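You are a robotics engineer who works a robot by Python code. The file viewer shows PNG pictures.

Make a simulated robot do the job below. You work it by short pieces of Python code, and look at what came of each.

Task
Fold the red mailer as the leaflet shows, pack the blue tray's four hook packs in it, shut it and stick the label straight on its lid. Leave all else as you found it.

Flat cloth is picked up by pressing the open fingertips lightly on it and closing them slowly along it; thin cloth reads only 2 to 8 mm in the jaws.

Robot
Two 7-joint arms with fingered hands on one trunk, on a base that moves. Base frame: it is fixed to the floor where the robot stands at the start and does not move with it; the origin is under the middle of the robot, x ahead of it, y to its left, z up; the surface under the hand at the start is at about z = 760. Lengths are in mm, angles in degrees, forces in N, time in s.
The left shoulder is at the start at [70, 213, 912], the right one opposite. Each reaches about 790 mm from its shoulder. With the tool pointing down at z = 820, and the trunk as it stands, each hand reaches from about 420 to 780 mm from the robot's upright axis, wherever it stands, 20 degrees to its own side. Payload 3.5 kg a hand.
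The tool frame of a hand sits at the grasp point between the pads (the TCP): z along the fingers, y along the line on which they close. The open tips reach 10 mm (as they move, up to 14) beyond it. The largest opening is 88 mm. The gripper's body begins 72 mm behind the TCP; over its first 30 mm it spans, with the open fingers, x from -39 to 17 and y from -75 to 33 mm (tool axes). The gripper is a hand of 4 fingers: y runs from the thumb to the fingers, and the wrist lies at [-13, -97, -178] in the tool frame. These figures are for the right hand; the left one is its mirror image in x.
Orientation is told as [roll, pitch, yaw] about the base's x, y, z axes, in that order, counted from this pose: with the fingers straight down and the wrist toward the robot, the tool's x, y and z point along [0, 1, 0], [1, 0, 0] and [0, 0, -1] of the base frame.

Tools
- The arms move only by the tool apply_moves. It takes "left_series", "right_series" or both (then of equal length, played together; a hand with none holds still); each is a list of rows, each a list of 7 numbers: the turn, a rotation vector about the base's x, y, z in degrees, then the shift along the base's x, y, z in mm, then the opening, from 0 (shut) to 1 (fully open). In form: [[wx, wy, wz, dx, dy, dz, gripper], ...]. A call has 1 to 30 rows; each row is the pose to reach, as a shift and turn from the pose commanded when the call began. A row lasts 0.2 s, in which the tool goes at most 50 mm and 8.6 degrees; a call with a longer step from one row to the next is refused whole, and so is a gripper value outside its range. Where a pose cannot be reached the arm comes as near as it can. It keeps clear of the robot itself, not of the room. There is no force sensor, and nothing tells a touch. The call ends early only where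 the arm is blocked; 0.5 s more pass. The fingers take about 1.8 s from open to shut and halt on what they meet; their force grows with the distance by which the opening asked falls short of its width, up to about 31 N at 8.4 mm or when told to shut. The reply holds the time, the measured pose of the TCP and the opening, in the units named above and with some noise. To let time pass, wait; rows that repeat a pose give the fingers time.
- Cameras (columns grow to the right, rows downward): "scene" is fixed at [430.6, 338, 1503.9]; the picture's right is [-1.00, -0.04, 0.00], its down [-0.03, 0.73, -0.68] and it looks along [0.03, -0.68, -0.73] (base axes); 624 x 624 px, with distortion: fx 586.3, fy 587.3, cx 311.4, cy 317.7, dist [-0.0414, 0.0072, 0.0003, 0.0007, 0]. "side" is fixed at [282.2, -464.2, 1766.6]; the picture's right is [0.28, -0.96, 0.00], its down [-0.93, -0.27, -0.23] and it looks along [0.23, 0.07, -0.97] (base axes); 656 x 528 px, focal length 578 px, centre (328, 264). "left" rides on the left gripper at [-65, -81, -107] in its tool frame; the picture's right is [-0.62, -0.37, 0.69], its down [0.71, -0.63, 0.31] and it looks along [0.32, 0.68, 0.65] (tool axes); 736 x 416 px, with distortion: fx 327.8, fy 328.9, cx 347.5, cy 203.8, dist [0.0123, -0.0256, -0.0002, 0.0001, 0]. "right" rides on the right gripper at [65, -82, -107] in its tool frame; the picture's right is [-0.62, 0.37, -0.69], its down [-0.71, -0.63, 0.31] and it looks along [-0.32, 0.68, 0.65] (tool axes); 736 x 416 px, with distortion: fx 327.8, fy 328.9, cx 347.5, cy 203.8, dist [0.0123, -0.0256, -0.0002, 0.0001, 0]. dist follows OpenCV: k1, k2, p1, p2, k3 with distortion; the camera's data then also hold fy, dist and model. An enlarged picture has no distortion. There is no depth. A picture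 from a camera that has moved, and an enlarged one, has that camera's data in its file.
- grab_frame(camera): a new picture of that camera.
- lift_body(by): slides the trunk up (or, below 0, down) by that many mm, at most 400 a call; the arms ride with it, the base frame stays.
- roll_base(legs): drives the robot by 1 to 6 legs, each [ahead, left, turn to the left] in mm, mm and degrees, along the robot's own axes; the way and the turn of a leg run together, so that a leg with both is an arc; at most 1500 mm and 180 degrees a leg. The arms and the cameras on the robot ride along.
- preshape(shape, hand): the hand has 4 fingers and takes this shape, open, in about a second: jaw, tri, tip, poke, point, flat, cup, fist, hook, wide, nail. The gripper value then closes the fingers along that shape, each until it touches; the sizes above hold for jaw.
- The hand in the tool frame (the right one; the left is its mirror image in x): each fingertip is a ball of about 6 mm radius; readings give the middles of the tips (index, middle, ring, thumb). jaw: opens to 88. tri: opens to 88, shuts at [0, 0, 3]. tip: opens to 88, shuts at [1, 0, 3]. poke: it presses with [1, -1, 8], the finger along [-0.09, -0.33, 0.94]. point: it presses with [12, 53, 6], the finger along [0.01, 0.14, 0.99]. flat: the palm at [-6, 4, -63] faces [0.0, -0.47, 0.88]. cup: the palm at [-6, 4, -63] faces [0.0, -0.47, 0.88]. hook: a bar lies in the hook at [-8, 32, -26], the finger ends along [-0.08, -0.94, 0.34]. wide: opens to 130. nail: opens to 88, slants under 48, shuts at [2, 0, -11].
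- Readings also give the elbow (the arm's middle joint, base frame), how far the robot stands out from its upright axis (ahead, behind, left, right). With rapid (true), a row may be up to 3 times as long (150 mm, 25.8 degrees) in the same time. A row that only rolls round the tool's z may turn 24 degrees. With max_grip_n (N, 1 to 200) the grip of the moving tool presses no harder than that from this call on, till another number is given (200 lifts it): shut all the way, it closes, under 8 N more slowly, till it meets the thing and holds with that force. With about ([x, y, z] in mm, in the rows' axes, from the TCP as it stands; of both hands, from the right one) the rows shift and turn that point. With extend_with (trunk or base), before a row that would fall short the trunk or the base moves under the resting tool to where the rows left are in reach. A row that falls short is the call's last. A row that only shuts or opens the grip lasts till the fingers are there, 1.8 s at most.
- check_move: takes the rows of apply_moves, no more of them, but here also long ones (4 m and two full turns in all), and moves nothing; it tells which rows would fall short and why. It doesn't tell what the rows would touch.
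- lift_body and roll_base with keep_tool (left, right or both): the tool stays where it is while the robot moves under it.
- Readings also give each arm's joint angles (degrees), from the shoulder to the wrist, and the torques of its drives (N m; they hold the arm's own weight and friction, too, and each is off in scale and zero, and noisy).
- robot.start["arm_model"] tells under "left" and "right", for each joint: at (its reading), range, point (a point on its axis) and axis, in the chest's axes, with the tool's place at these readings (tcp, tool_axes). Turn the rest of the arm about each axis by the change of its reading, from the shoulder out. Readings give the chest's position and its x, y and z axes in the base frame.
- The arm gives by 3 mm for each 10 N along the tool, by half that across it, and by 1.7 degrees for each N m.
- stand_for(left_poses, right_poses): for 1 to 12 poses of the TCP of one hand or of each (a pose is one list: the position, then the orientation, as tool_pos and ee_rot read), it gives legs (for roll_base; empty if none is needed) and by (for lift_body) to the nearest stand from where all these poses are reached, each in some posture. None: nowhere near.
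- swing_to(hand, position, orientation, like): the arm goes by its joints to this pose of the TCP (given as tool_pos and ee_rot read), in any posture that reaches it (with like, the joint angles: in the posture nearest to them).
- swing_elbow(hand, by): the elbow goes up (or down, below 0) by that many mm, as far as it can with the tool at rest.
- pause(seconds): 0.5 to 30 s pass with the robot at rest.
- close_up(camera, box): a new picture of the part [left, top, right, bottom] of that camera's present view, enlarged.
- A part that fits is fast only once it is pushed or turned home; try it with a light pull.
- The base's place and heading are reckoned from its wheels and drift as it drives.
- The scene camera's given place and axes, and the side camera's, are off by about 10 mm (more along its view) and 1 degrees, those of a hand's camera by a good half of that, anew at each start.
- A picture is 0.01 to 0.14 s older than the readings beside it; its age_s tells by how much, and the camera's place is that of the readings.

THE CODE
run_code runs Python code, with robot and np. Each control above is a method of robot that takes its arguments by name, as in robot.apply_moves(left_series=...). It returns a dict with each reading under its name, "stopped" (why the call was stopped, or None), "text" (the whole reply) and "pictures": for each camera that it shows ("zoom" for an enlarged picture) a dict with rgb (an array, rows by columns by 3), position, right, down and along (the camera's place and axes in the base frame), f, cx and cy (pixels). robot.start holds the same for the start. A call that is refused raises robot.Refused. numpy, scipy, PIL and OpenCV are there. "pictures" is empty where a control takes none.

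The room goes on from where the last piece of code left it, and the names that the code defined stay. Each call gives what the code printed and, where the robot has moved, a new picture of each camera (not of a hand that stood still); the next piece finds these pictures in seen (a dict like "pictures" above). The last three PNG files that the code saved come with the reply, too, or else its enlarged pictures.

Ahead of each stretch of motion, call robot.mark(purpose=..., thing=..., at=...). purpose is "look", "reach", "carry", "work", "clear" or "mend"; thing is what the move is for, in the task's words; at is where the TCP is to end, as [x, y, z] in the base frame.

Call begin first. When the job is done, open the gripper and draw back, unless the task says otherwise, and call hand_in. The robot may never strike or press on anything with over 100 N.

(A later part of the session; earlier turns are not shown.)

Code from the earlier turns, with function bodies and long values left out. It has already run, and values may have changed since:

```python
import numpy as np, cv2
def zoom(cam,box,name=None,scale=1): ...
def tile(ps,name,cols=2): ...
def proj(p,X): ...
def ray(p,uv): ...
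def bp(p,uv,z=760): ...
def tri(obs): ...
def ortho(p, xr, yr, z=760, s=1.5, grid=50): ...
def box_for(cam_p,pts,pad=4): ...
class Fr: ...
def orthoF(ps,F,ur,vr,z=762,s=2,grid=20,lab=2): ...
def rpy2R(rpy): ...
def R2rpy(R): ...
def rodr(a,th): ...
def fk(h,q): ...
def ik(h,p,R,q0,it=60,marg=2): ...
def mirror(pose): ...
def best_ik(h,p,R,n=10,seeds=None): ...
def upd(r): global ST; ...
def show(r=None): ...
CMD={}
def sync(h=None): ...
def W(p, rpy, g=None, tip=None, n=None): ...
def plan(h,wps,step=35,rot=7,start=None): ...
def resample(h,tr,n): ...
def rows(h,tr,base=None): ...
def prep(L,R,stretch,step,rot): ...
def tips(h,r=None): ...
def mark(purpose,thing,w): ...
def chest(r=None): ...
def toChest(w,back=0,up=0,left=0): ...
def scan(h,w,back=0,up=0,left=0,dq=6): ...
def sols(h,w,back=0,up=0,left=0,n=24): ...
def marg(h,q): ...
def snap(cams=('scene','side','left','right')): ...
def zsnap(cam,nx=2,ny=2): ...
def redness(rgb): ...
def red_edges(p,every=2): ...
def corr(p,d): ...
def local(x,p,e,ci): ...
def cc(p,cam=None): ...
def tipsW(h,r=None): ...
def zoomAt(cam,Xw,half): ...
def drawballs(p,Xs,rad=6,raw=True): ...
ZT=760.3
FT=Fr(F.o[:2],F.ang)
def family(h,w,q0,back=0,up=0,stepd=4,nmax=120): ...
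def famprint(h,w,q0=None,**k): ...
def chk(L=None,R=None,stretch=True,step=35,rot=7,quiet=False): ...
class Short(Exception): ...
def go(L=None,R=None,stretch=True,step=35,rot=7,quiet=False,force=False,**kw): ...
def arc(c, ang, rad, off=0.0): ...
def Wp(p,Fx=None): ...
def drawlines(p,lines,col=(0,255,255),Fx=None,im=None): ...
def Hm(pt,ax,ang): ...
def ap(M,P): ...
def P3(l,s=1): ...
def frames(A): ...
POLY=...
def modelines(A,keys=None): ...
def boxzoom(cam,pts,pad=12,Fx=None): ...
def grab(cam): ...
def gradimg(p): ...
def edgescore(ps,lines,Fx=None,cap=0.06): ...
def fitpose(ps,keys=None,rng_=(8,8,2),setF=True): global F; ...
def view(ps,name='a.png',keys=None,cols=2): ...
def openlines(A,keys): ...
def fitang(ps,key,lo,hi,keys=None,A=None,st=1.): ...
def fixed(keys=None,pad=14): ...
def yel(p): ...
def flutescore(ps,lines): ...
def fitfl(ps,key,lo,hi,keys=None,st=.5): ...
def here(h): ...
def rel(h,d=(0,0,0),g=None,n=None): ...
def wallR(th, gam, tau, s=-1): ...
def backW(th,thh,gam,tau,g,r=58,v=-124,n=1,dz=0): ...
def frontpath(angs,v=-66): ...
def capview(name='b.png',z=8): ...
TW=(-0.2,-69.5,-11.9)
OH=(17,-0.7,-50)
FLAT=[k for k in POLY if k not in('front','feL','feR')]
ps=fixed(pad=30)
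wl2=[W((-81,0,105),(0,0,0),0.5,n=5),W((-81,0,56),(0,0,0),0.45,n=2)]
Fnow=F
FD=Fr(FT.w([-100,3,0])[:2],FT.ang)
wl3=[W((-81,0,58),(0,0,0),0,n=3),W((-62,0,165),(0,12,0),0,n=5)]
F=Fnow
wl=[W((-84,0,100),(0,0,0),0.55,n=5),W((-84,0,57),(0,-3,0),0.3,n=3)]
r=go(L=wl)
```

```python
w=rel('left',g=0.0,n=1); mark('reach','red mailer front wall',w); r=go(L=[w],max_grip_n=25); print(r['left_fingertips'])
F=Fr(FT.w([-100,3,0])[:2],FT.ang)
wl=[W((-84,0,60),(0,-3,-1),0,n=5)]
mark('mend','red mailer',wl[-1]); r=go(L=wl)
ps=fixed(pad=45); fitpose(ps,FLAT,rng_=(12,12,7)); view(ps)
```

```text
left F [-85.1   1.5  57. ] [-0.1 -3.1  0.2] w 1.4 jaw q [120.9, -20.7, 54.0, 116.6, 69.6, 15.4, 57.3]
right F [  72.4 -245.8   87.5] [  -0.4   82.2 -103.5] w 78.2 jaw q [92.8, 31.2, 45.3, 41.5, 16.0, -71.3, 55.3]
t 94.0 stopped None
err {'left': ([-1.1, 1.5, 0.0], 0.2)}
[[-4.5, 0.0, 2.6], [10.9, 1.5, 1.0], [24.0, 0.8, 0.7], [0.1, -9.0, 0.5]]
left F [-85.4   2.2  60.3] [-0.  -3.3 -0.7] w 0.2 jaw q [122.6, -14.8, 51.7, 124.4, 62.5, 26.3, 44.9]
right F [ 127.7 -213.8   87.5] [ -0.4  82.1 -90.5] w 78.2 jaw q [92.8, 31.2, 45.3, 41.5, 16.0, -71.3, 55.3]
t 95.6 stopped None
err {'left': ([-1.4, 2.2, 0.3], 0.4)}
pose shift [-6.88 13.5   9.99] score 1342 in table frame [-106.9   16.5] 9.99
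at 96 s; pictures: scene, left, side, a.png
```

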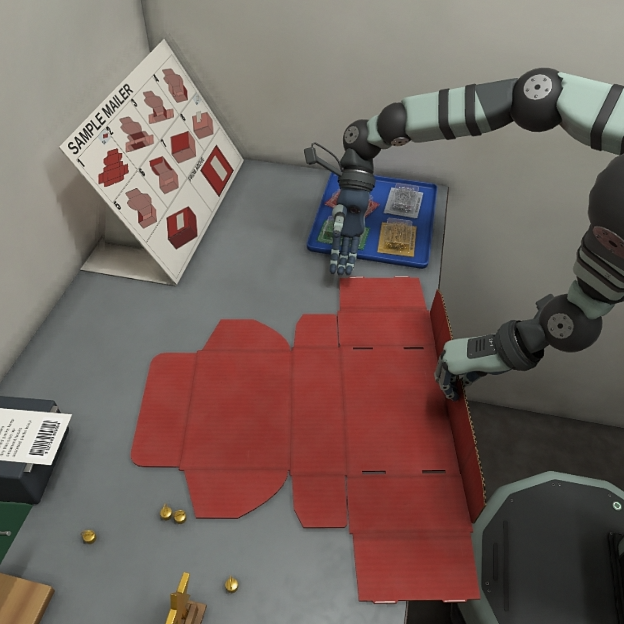

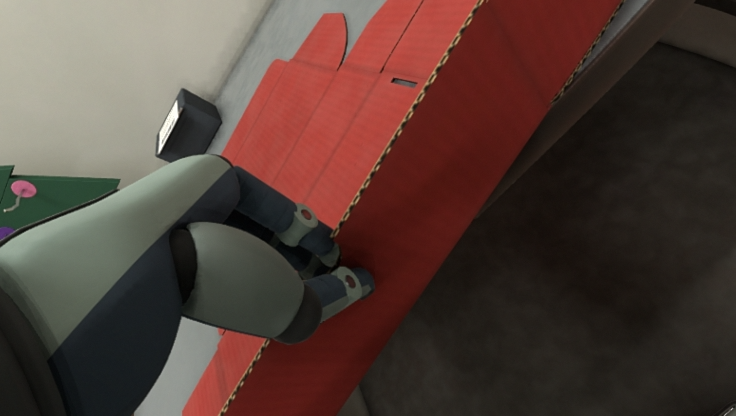

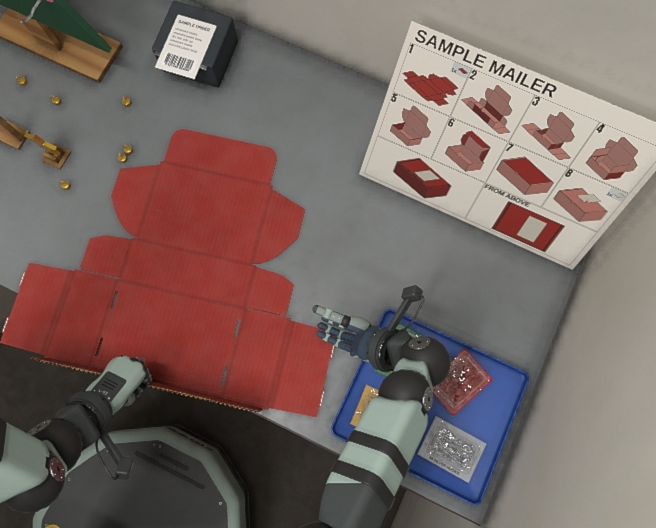

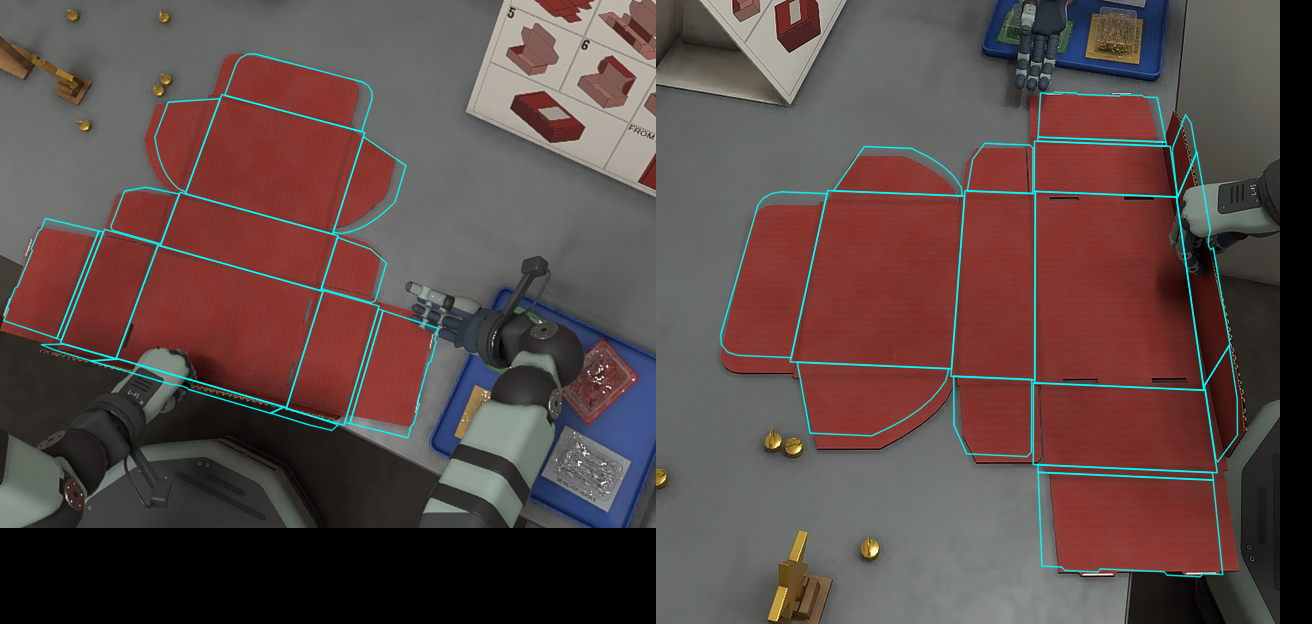

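```python
F=Fr(FT.w([-103,19,0])[:2],FT.ang+12.3)
ps=fixed(pad=25); fitpose(ps,FLAT,rng_=(6,6,2)); view(ps)
print(here('left'))
TF=(-9,46,3)
for gam in (-8,-12,-16):
    print(gam); chk(R=[W((118,-212,40),wallR(0,gam,8),0.9,tip=TF),W((118,-208,14),wallR(0,gam,8),0.9,tip=TF),W((118,-130,14),wallR(0,gam,8),0.9,tip=TF)])
chk(L=[rel('left',(0,0,110))])
```

```text
pose shift [-3.41  0.54  0.75] score 2406 in table frame [-106.4   18.8] 13.05
(array([-79.12073952,   2.10818534,  60.        ]), array([ 1.59027734e-15, -3.00000000e+00, -1.40458992e+01]))
-8
6 rows: right hand would fall short: row 2, 3, 4 (row 2: the arm is stretched; short by 27.0 mm and 2.0 degrees; another posture of the arm reaches the last pose; with extend_with the robot looks for a place from which the rows are in reach)
-12
6 rows: right hand would fall short: row 2, 3 (row 2: the arm is stretched; short by 12.0 mm and 0.0 degrees; another posture of the arm reaches the last pose; with extend_with the robot looks for a place from which the rows are in reach)
-16
6 rows: every row is in reach
4 rows: every row is in reach
at 96 s; pictures: scene, side, a.png
```

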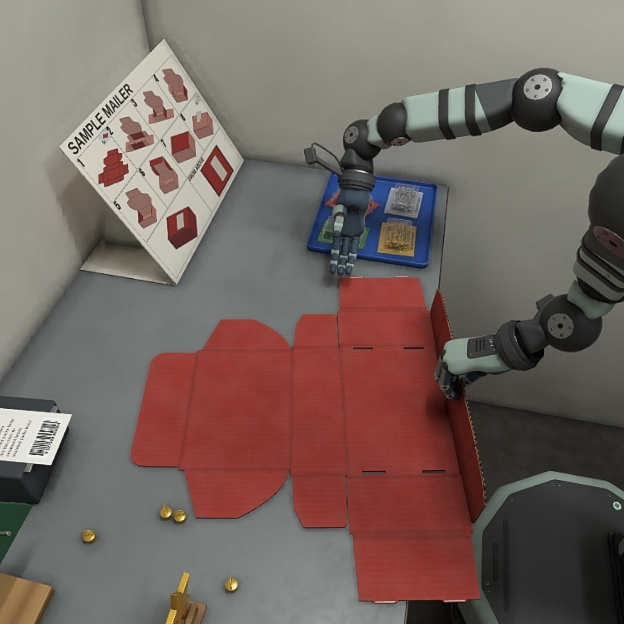

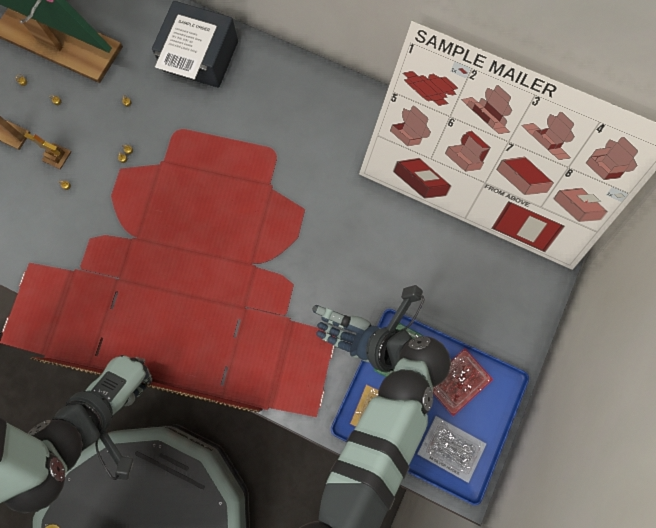

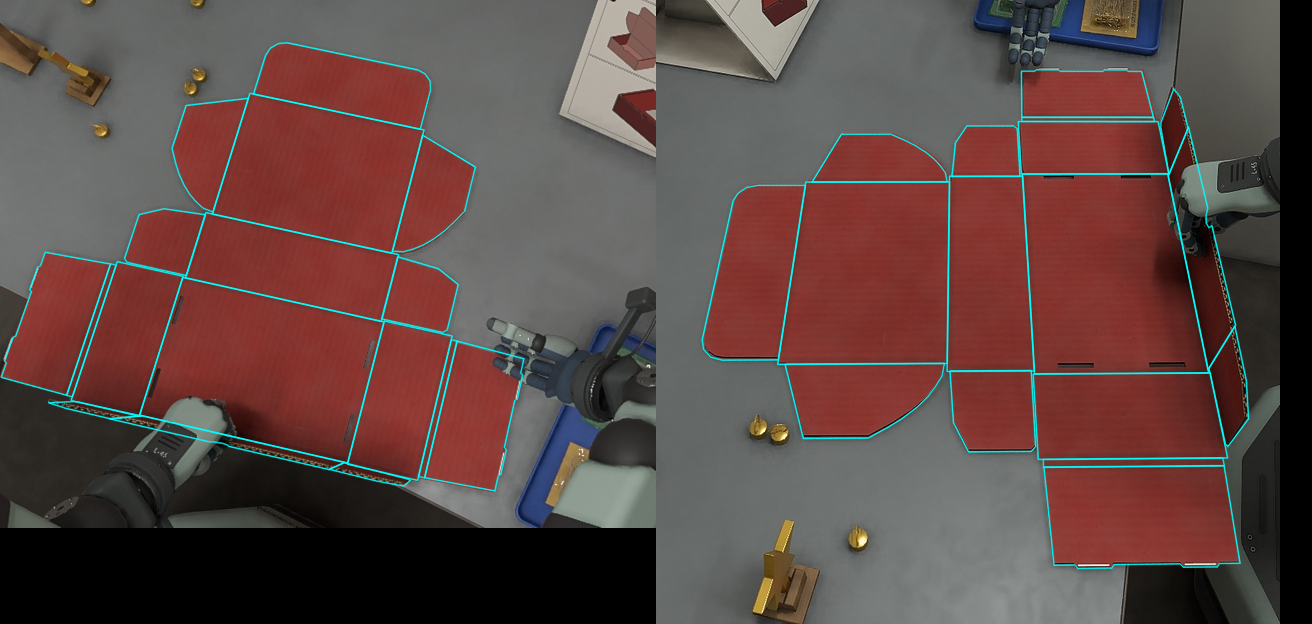

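```python
p,R,_=CMD['left']
Rl=F.R@rodr(np.array([0,1.,0]),np.radians(12))@F.R.T@R
wl=[dict(p=p+F.R@np.array([0,0,110.]),R=Rl,g=0,n=7,tip=None)]
wr=[W((120,-216,42),wallR(0,-16,8),0.9,tip=TF,n=3)]
mark('work','red mailer: raise it to get under the back wall',wl[-1]); r=go(L=wl,R=wr,stretch=False); print(tips('right').round(1))
Z=[zoomAt('right',Wp([110,-160,25]),90),zoomAt('scene',Wp([130,-100,25]),110),zoomAt('side',Wp([110,-160,25]),90),grab('right')]
tile(Z,'a.png')
```

```text
left F [-80.    2.9 169.8] [ -2.8   8.8 -14.1] w 0.2 jaw q [136.1, 4.7, 63.5, 123.0, 57.3, -0.8, 25.8]
right F [ 134.2 -215.2   86.1] [   0.8   82.4 -105.1] w 78.2 jaw q [82.6, 15.9, 47.6, 14.3, 8.8, -79.7, 66.8]
t 97.6 stopped None
err {'left': ([-0.9, 0.8, -0.2], 0.2), 'right': ([4.6, 0.0, -1.9], 0.4)}
[[ 138.6 -220.1   40. ]
 [ 123.8 -215.5   39.8]
 [ 111.1 -215.5   41. ]
 [ 136.6 -207.5  132. ]]
at 98 s; pictures: scene, right, left, side, a.png
```

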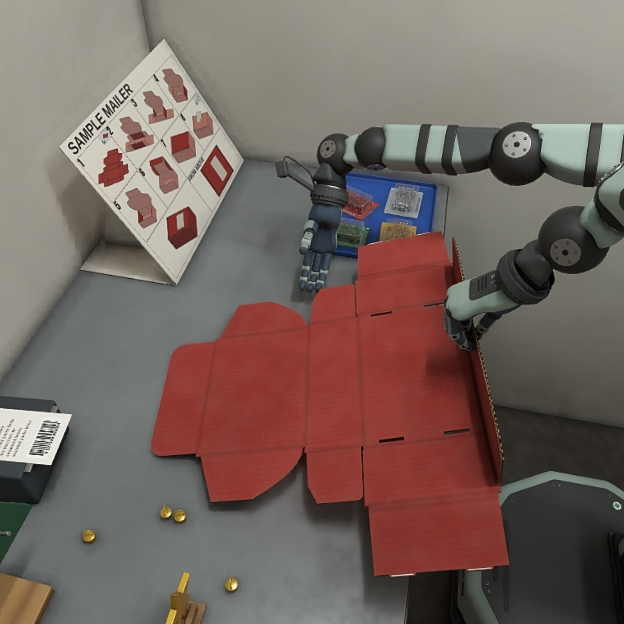

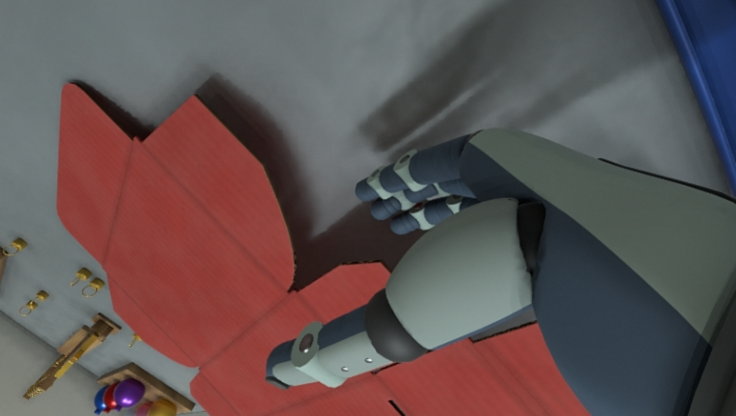

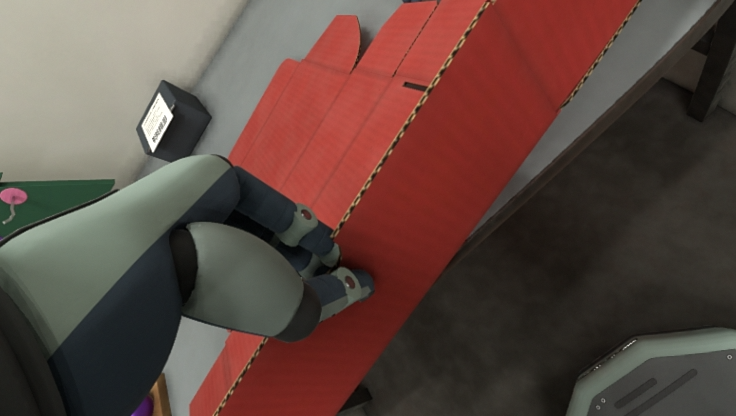

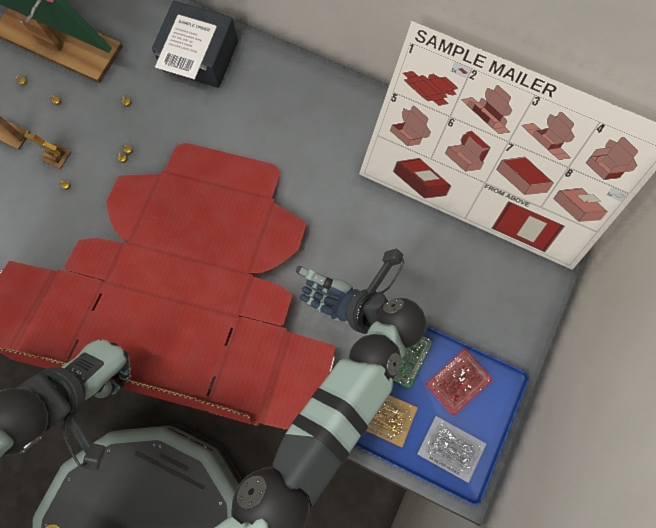

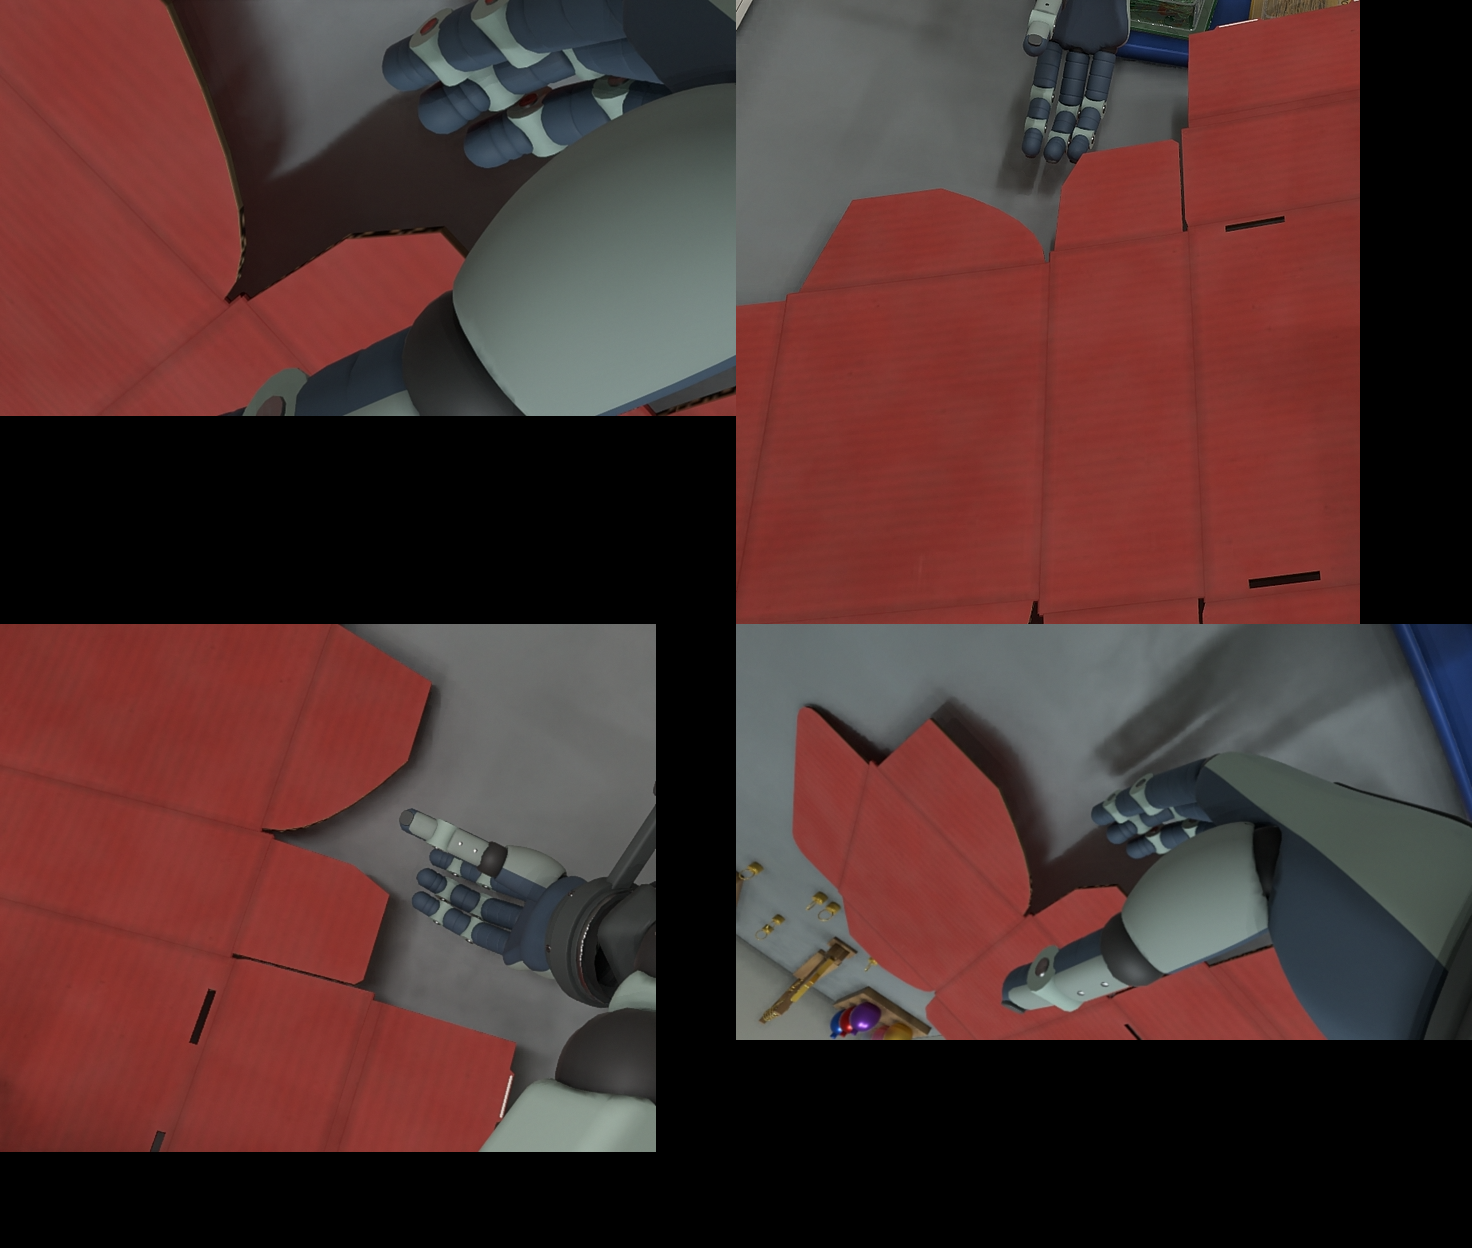

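```python
def T2(a,ua,b,ub,Fx=None):
    X,e=tri([(cc(a),ua),(cc(b),ub)]); return np.round((Fx or F).l(X)-[0,0,ZT],1),np.round(e,1)
for n,ua,ub in [('chamfer0',(326,185),(356,241)),('chamfer1',(347,153),(388,271)),('bottom',(441,142),(365,355)),('roottop',(314,252),(275,214)),('rootbot',(452,231),(233,331)),('wingtip',(117,200),(431,60)),('sidecorner',(453,35),(515,418))]:
    print(n,T2(Z[1],ua,Z[2],ub))
```

```text
chamfer0 (array([ 122.3, -175.1,   51.4]), array([0.3, 0.3]))
chamfer1 (array([ 109.1, -197.5,   55.5]), array([0.2, 0.2]))
bottom (array([  56.3, -196.6,   66.1]), array([2., 2.]))
roottop (array([ 129.1, -125.2,   47.7]), array([0.5, 0.5]))
rootbot (array([  54. , -122.2,   68.8]), array([1., 1.]))
wingtip (array([ 246.7, -189.8,   23.2]), array([0.4, 0.4]))
sidecorner (array([  41.6, -286.1,   71.8]), array([0.1, 0.1]))
at 98 s; pictures: none, as the robot has not moved
```

```python
Rr=wallR(0,-14,2)
wr=[W((112,-214,56),Rr,0.62,n=3),W((117,-145,55),Rr,0.55,n=4)]
mark('reach','red mailer back wall',wr[-1]); r=go(R=wr); print(tips('right').round(1))
Z=[zoomAt('right',Wp([110,-160,55]),110),zoomAt('scene',Wp([110,-150,55]),70),zoomAt('side',Wp([110,-160,55]),70),grab('right')]
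tile(Z,'a.png')
```

```text
7 rows: right hand would fall short: row 3 (row 3: the arm is stretched; short by 12.0 mm and 2.0 degrees; another posture of the arm reaches the last pose; with extend_with the robot looks for a place from which the rows are in reach)
Traceback (most recent call last):
  File "code47", line 4, in <module>
    mark('reach','red mailer back wall',wr[-1]); r=go(R=wr); print(tips('right').round(1))
                                                   ~~^^^^^^
  File "code21", line 12, in go
    if not force and not chk(L,R,stretch,step,rot,quiet=True): raise Short('not in reach; nothing moved')
                                                               ^^^^^^^^^^^^^^^^^^^^^^^^^^^^^^^^^^^^^^^^^^
Short: not in reach; nothing moved
at 98 s; pictures: scene, side
```

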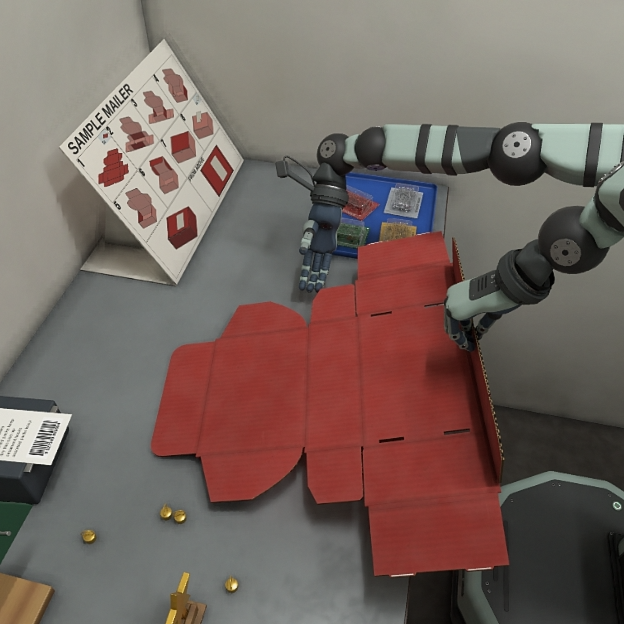

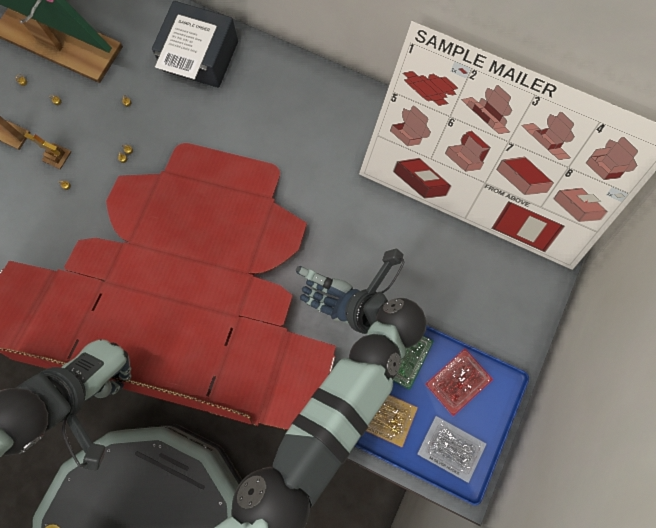

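```python
Rr=wallR(0,-16,5)
wr=[W((107,-208,58),Rr,0.62,n=3),W((117,-145,54),Rr,0.55,n=4)]
mark('reach','red mailer back wall',wr[-1]); r=go(R=wr); print(tips('right').round(1))
Z=[zoomAt('right',Wp([110,-160,55]),110),zoomAt('scene',Wp([110,-150,55]),70),zoomAt('side',Wp([110,-160,55]),70),grab('right')]
tile(Z,'a.png')
```

```text
left F [-78.9   1.8 168.6] [ -2.8   8.8 -14. ] w 0.2 jaw q [136.1, 4.7, 63.5, 122.8, 57.3, -0.9, 25.7]
right F [ 115.8 -143.4   53.6] [   2.2   85.  -104. ] w 48.3 jaw q [86.4, 24.6, 57.6, 47.0, 18.6, -55.1, 59.6]
t 100.1 stopped None
err {'right': ([-1.2, 1.6, -0.4], 0.3)}
[[ 120.8 -144.4   23.5]
 [ 107.8 -140.8   23.8]
 [  93.5 -139.8   23.1]
 [ 117.4 -138.5   85.1]]
at 100 s; pictures: scene, right, side, a.png
```

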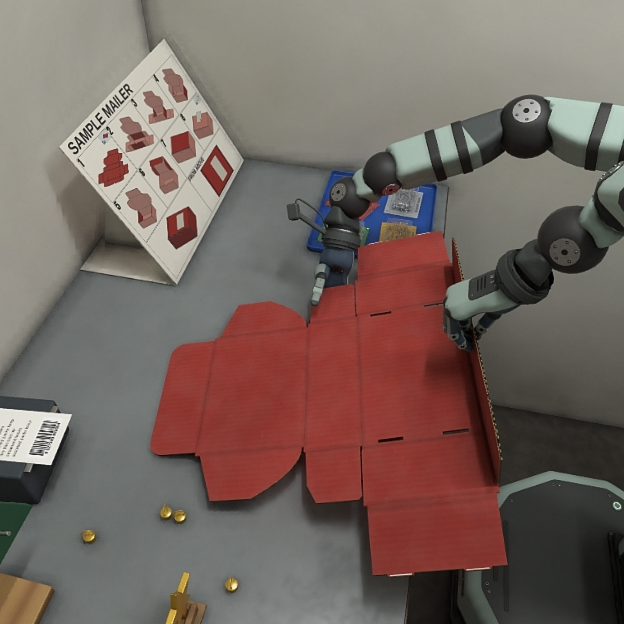

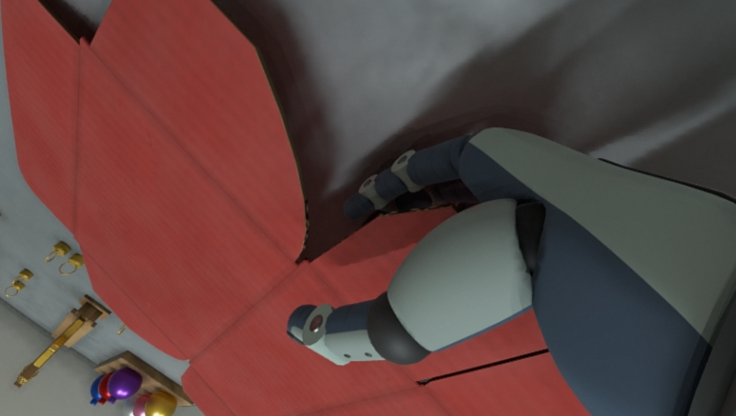

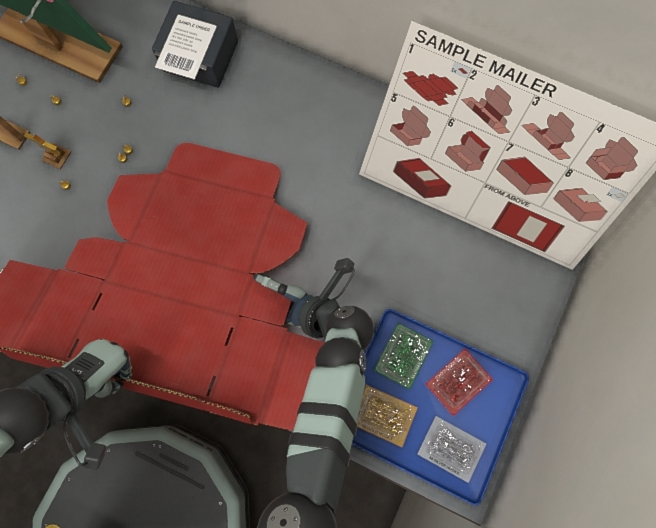

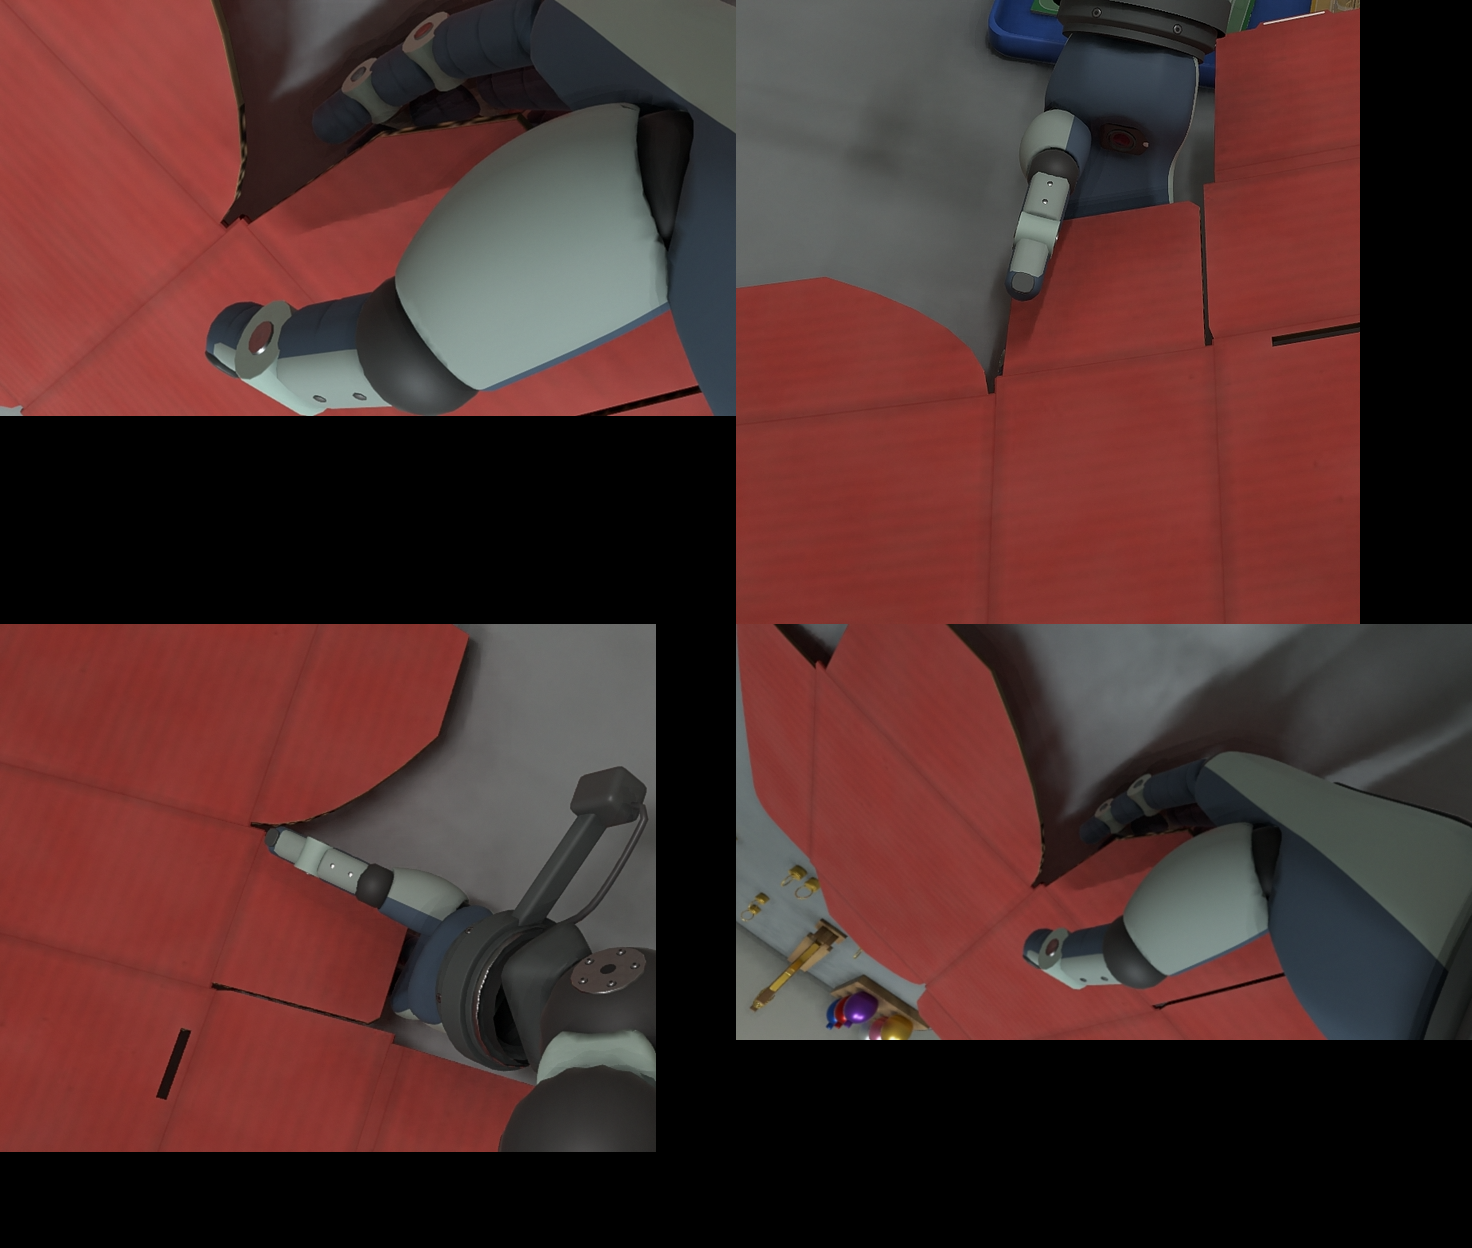

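```python
w=rel('right',(-3,3,0),g=0.0,n=5); mark('reach','red mailer back wall',w); r=go(R=[w],max_grip_n=12); print(r['right_fingertips'])
pl,Rl,_=CMD['left']; pr,Rr_,_=CMD['right']
Rz=rodr(np.array([0,0,1.]),np.radians(-11.5)); sh=FT.R@np.array([5,1,0.])
wl=[dict(p=pl+sh,R=Rl,g=0,n=5,tip=None)]
wr=[dict(p=pl+sh+Rz@(pr-pl),R=Rr_,g=0,n=5,tip=None)]
mark('mend','red mailer',wr[-1]); r=go(L=wl,R=wr,max_grip_n=20)
F=Fr(FT.w([-98.5,3,0])[:2],FT.ang); show(); print(tips('right').round(1))
Z=[zoomAt('scene',Wp([110,0,55]),150),zoomAt('side',Wp([110,-30,55]),130),zoomAt('scene',Wp([110,-150,55]),70),zoomAt('side',Wp([110,-160,55]),70)]
tile(Z,'a.png')
```

```text
left F [-78.9   1.8 168.6] [ -2.8   8.8 -14. ] w 0.2 jaw q [136.1, 4.7, 63.5, 122.8, 57.3, -0.9, 25.7]
right F [ 113.3 -140.5   51.9] [   2.    85.1 -104.2] w 9.2 jaw q [86.6, 25.3, 57.9, 49.0, 18.7, -53.7, 59.6]
t 104.0 stopped None
err {'right': ([-0.7, 1.5, -2.1], 0.3)}
[[5.4, 12.3, 2.4], [-9.5, 4.2, 4.5], [-23.2, 3.7, 0.1], [0.2, -12.4, 1.9]]
left F [-75.7   3.4 170.4] [ -2.8   8.8 -14.3] w 0.2 jaw q [136.0, 5.3, 62.9, 122.4, 57.0, -0.9, 24.4]
right F [  85.7 -175.7   52.9] [   2.5   85.  -103.9] w 2.7 jaw q [88.5, 32.6, 56.5, 56.0, 18.9, -53.1, 56.9]
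t 105.8 stopped None
err {'left': ([-1.7, 1.5, 0.4], 0.2), 'right': ([-0.8, 2.1, -1.1], 0.5)}
left F [-82.5   2.1 170.4] [-2.8  8.8 -1.3] w 0.2 jaw q [136.0, 5.3, 62.9, 122.4, 57.0, -0.9, 24.4]
right F [ 115.2 -136.    52.9] [  2.5  85.  -90.9] w 2.7 jaw q [88.5, 32.6, 56.5, 56.0, 18.9, -53.1, 56.9]
t 105.8 stopped None
[[ 119.7 -134.3   46. ]
 [ 109.7 -132.1   48.6]
 [  92.4 -134.8   52.2]
 [ 117.2 -134.3   56.5]]
at 106 s; pictures: scene, right, left, side, a.png
```

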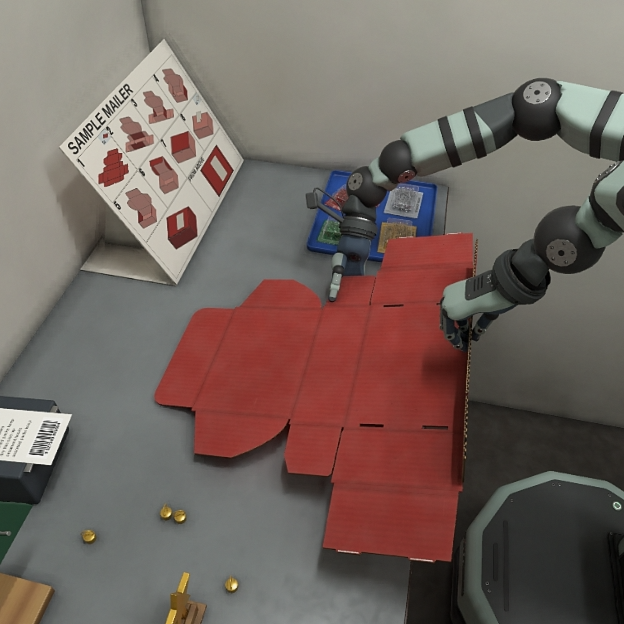

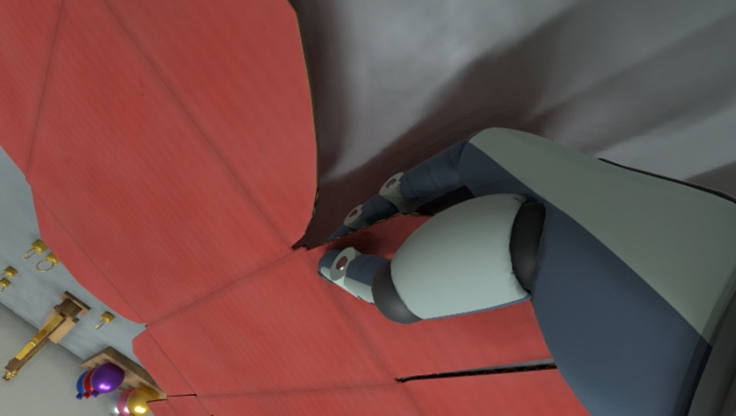

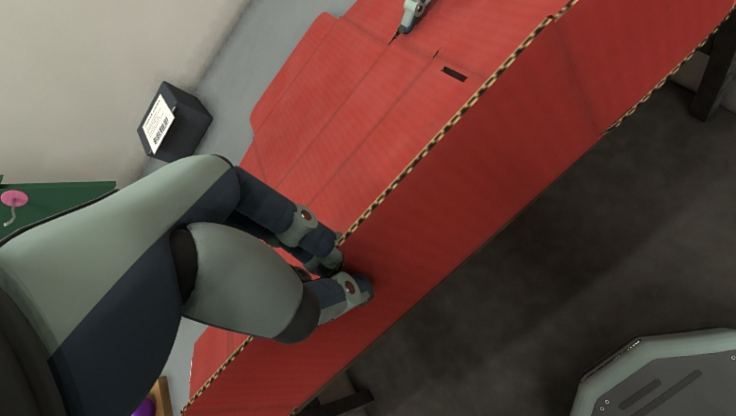

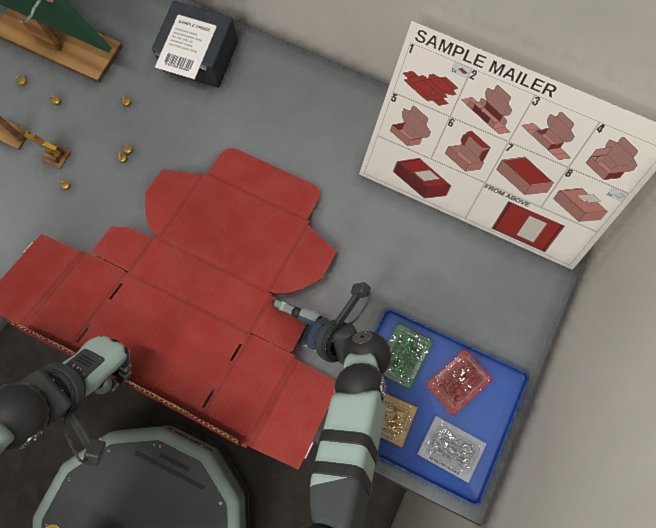

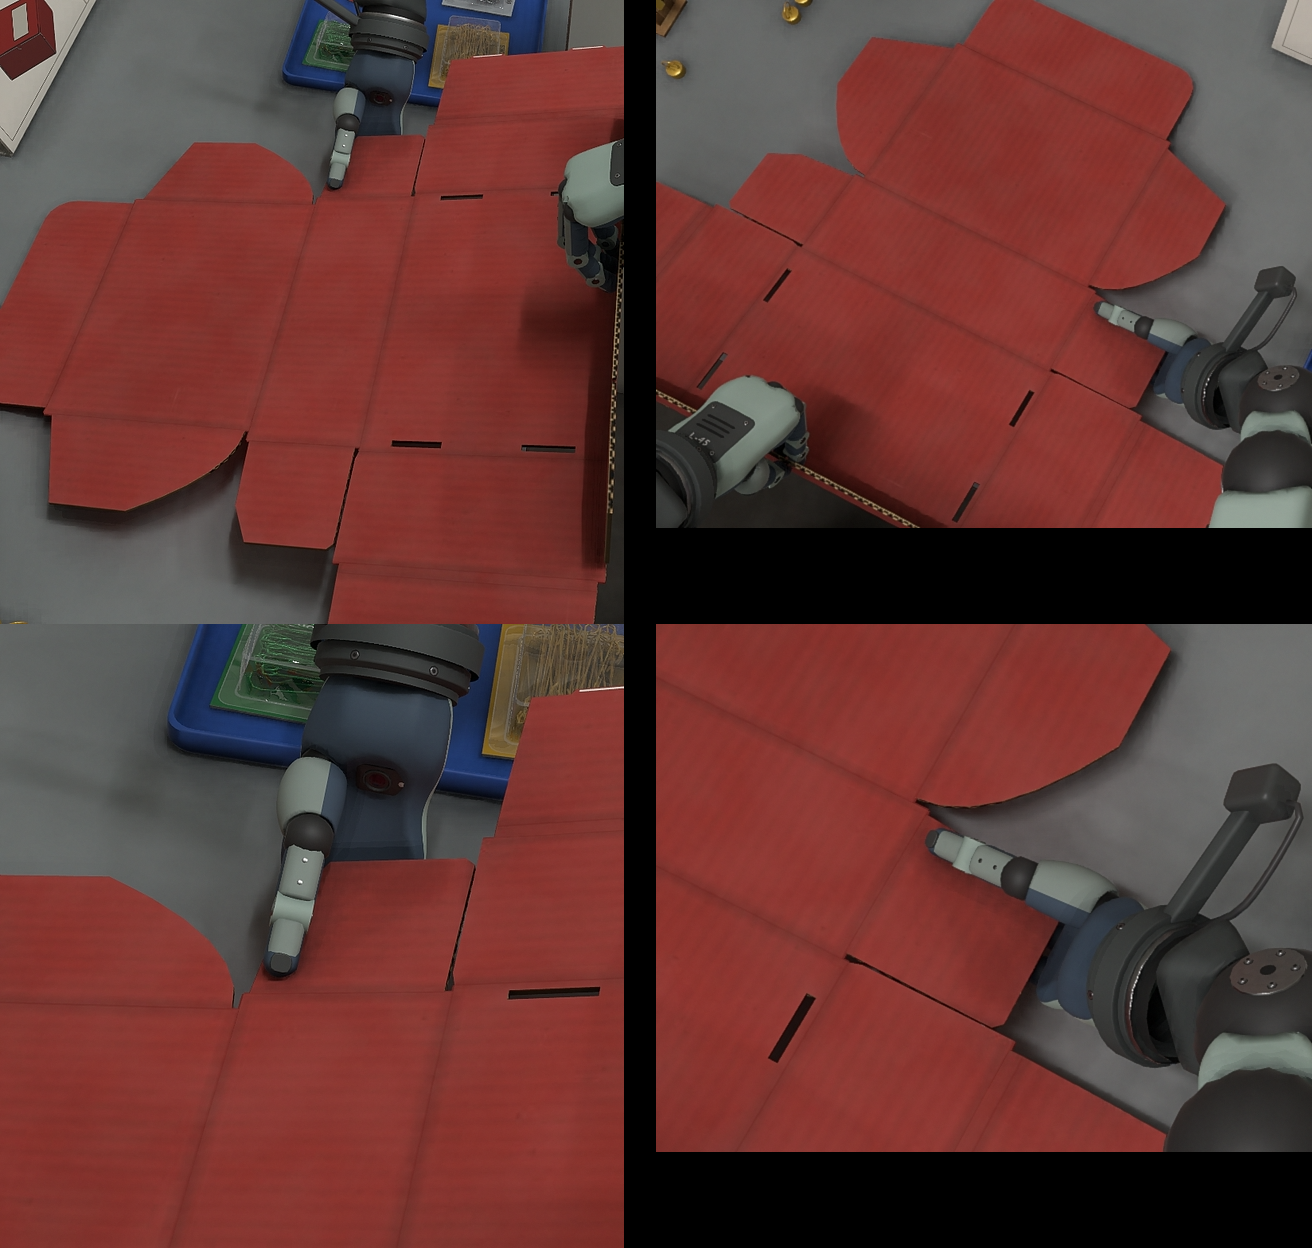

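```python
F=Fr(FT.w([-106.5,3,0])[:2],FT.ang)
PIN=(0,0,3)
wl=[W((-91,1,54),(0,-10,-1),0,n=7)]
wr=[W((143,-134,44),wallR(8,-3,9),0,tip=PIN,n=7)]
mark('carry','red mailer',wl[-1]); r=go(L=wl,R=wr,max_grip_n=20); print(tips('right').round(1))
Z=[zoomAt('scene',Wp([110,0,55]),190),zoomAt('side',Wp([110,-30,55]),150)]
tile(Z,'a.png')
```

```text
left F [-93.8   3.6  55.5] [  0.  -10.1  -1.2] w 0.2 jaw q [116.5, -21.3, 53.3, 127.8, 78.9, 33.4, 61.5]
right F [ 141.4 -135.5   44.1] [ 44.   78.3 -49.6] w 1.7 jaw q [88.2, 31.1, 55.3, 55.2, 16.2, -46.7, 53.4]
t 108.1 stopped None
err {'left': ([-2.8, 2.6, 1.5], 0.2), 'right': ([-1.4, 1.4, -0.3], 0.2)}
[[ 146.9 -134.6   40.7]
 [ 136.3 -133.4   38.1]
 [ 119.5 -133.7   37.4]
 [ 140.4 -134.1   50.1]]
at 108 s; pictures: scene, right, left, side, a.png
```

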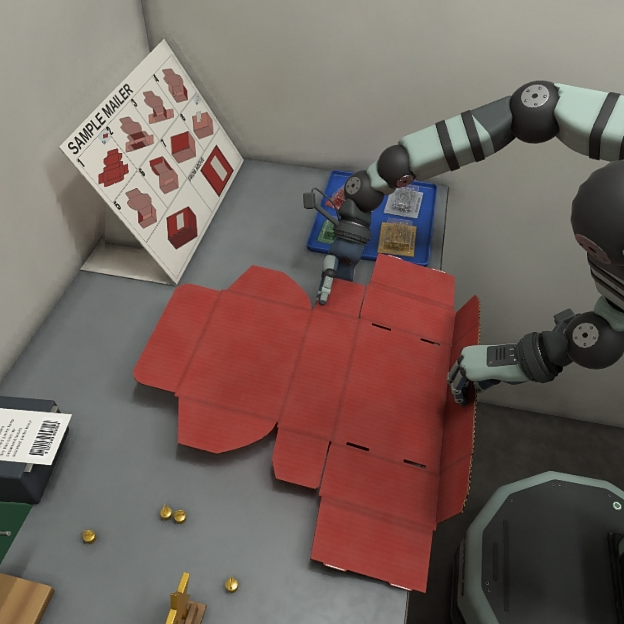

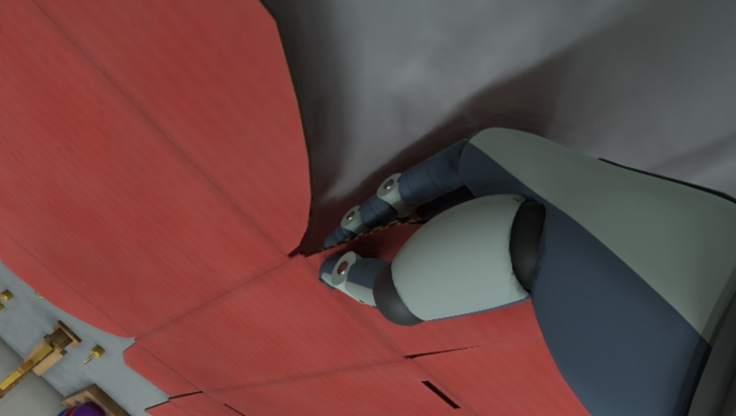

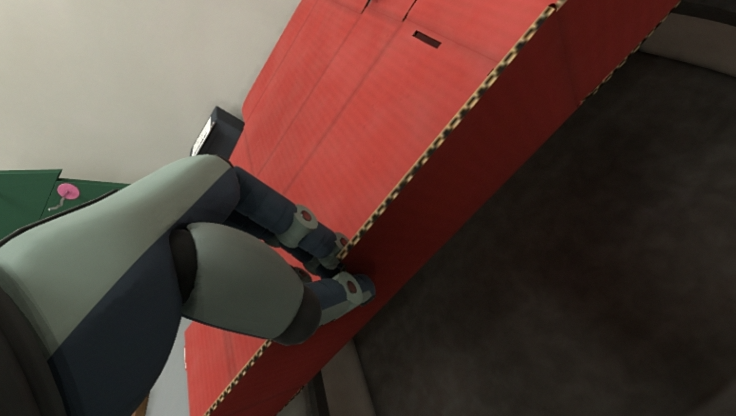

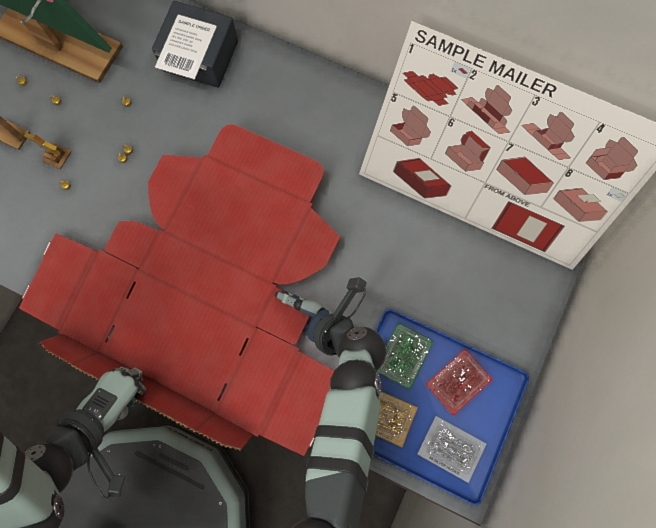

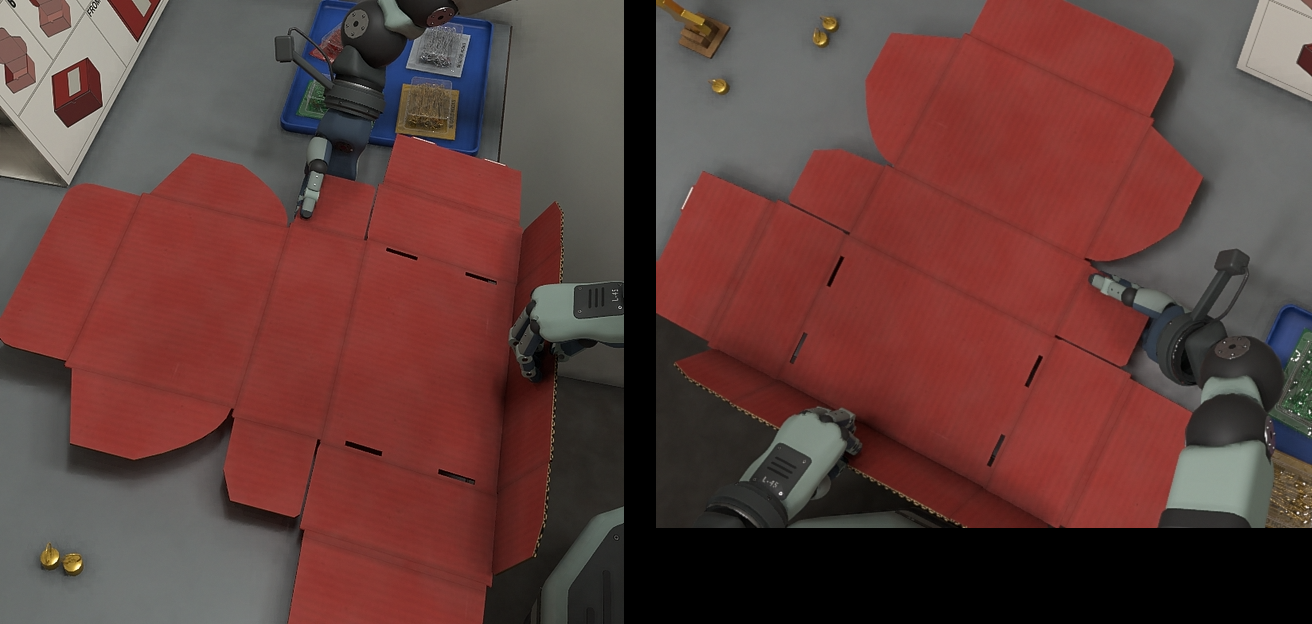

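```python
TI=(-5.3,49.3,2.1); OJ=(8,0,-55)
wl=[rel('left',(2,0,2),g=0.25,n=2),W((-86,0,100),(0,-6,-10),0.5,n=2),W((10,-45,100),(6,0,-42),0.9,tip=TI,n=5),W((20,-60,42),OJ,1.0,tip=TI,n=2)]
mark('reach','red mailer base panel',wl[-1]); r=go(L=wl,max_grip_n=200); print(tips('left').round(1))
Z=[zoomAt('scene',Wp([110,0,55]),190),zoomAt('side',Wp([110,-30,55]),150)]
tile(Z,'a.png')
```

```text
left F [ -6.  -15.   45.7] [  8.1   0.2 -55.1] w 65.1 jaw q [110.6, 12.9, 49.1, 108.7, 24.1, 19.3, -58.7]
right F [ 142.5 -136.4   43.4] [ 45.   78.2 -48.9] w 1.8 jaw q [88.0, 31.2, 55.4, 55.0, 16.0, -46.5, 53.3]
t 110.8 stopped None
err {'left': ([-1.8, 1.8, 0.9], 0.2)}
[[ 11.2 -47.1  40.3]
 [ 21.9 -38.3  43.1]
 [ 33.2 -31.7  48.9]
 [-33.5  21.9  43.4]]
at 111 s; pictures: scene, left, side, a.png
```

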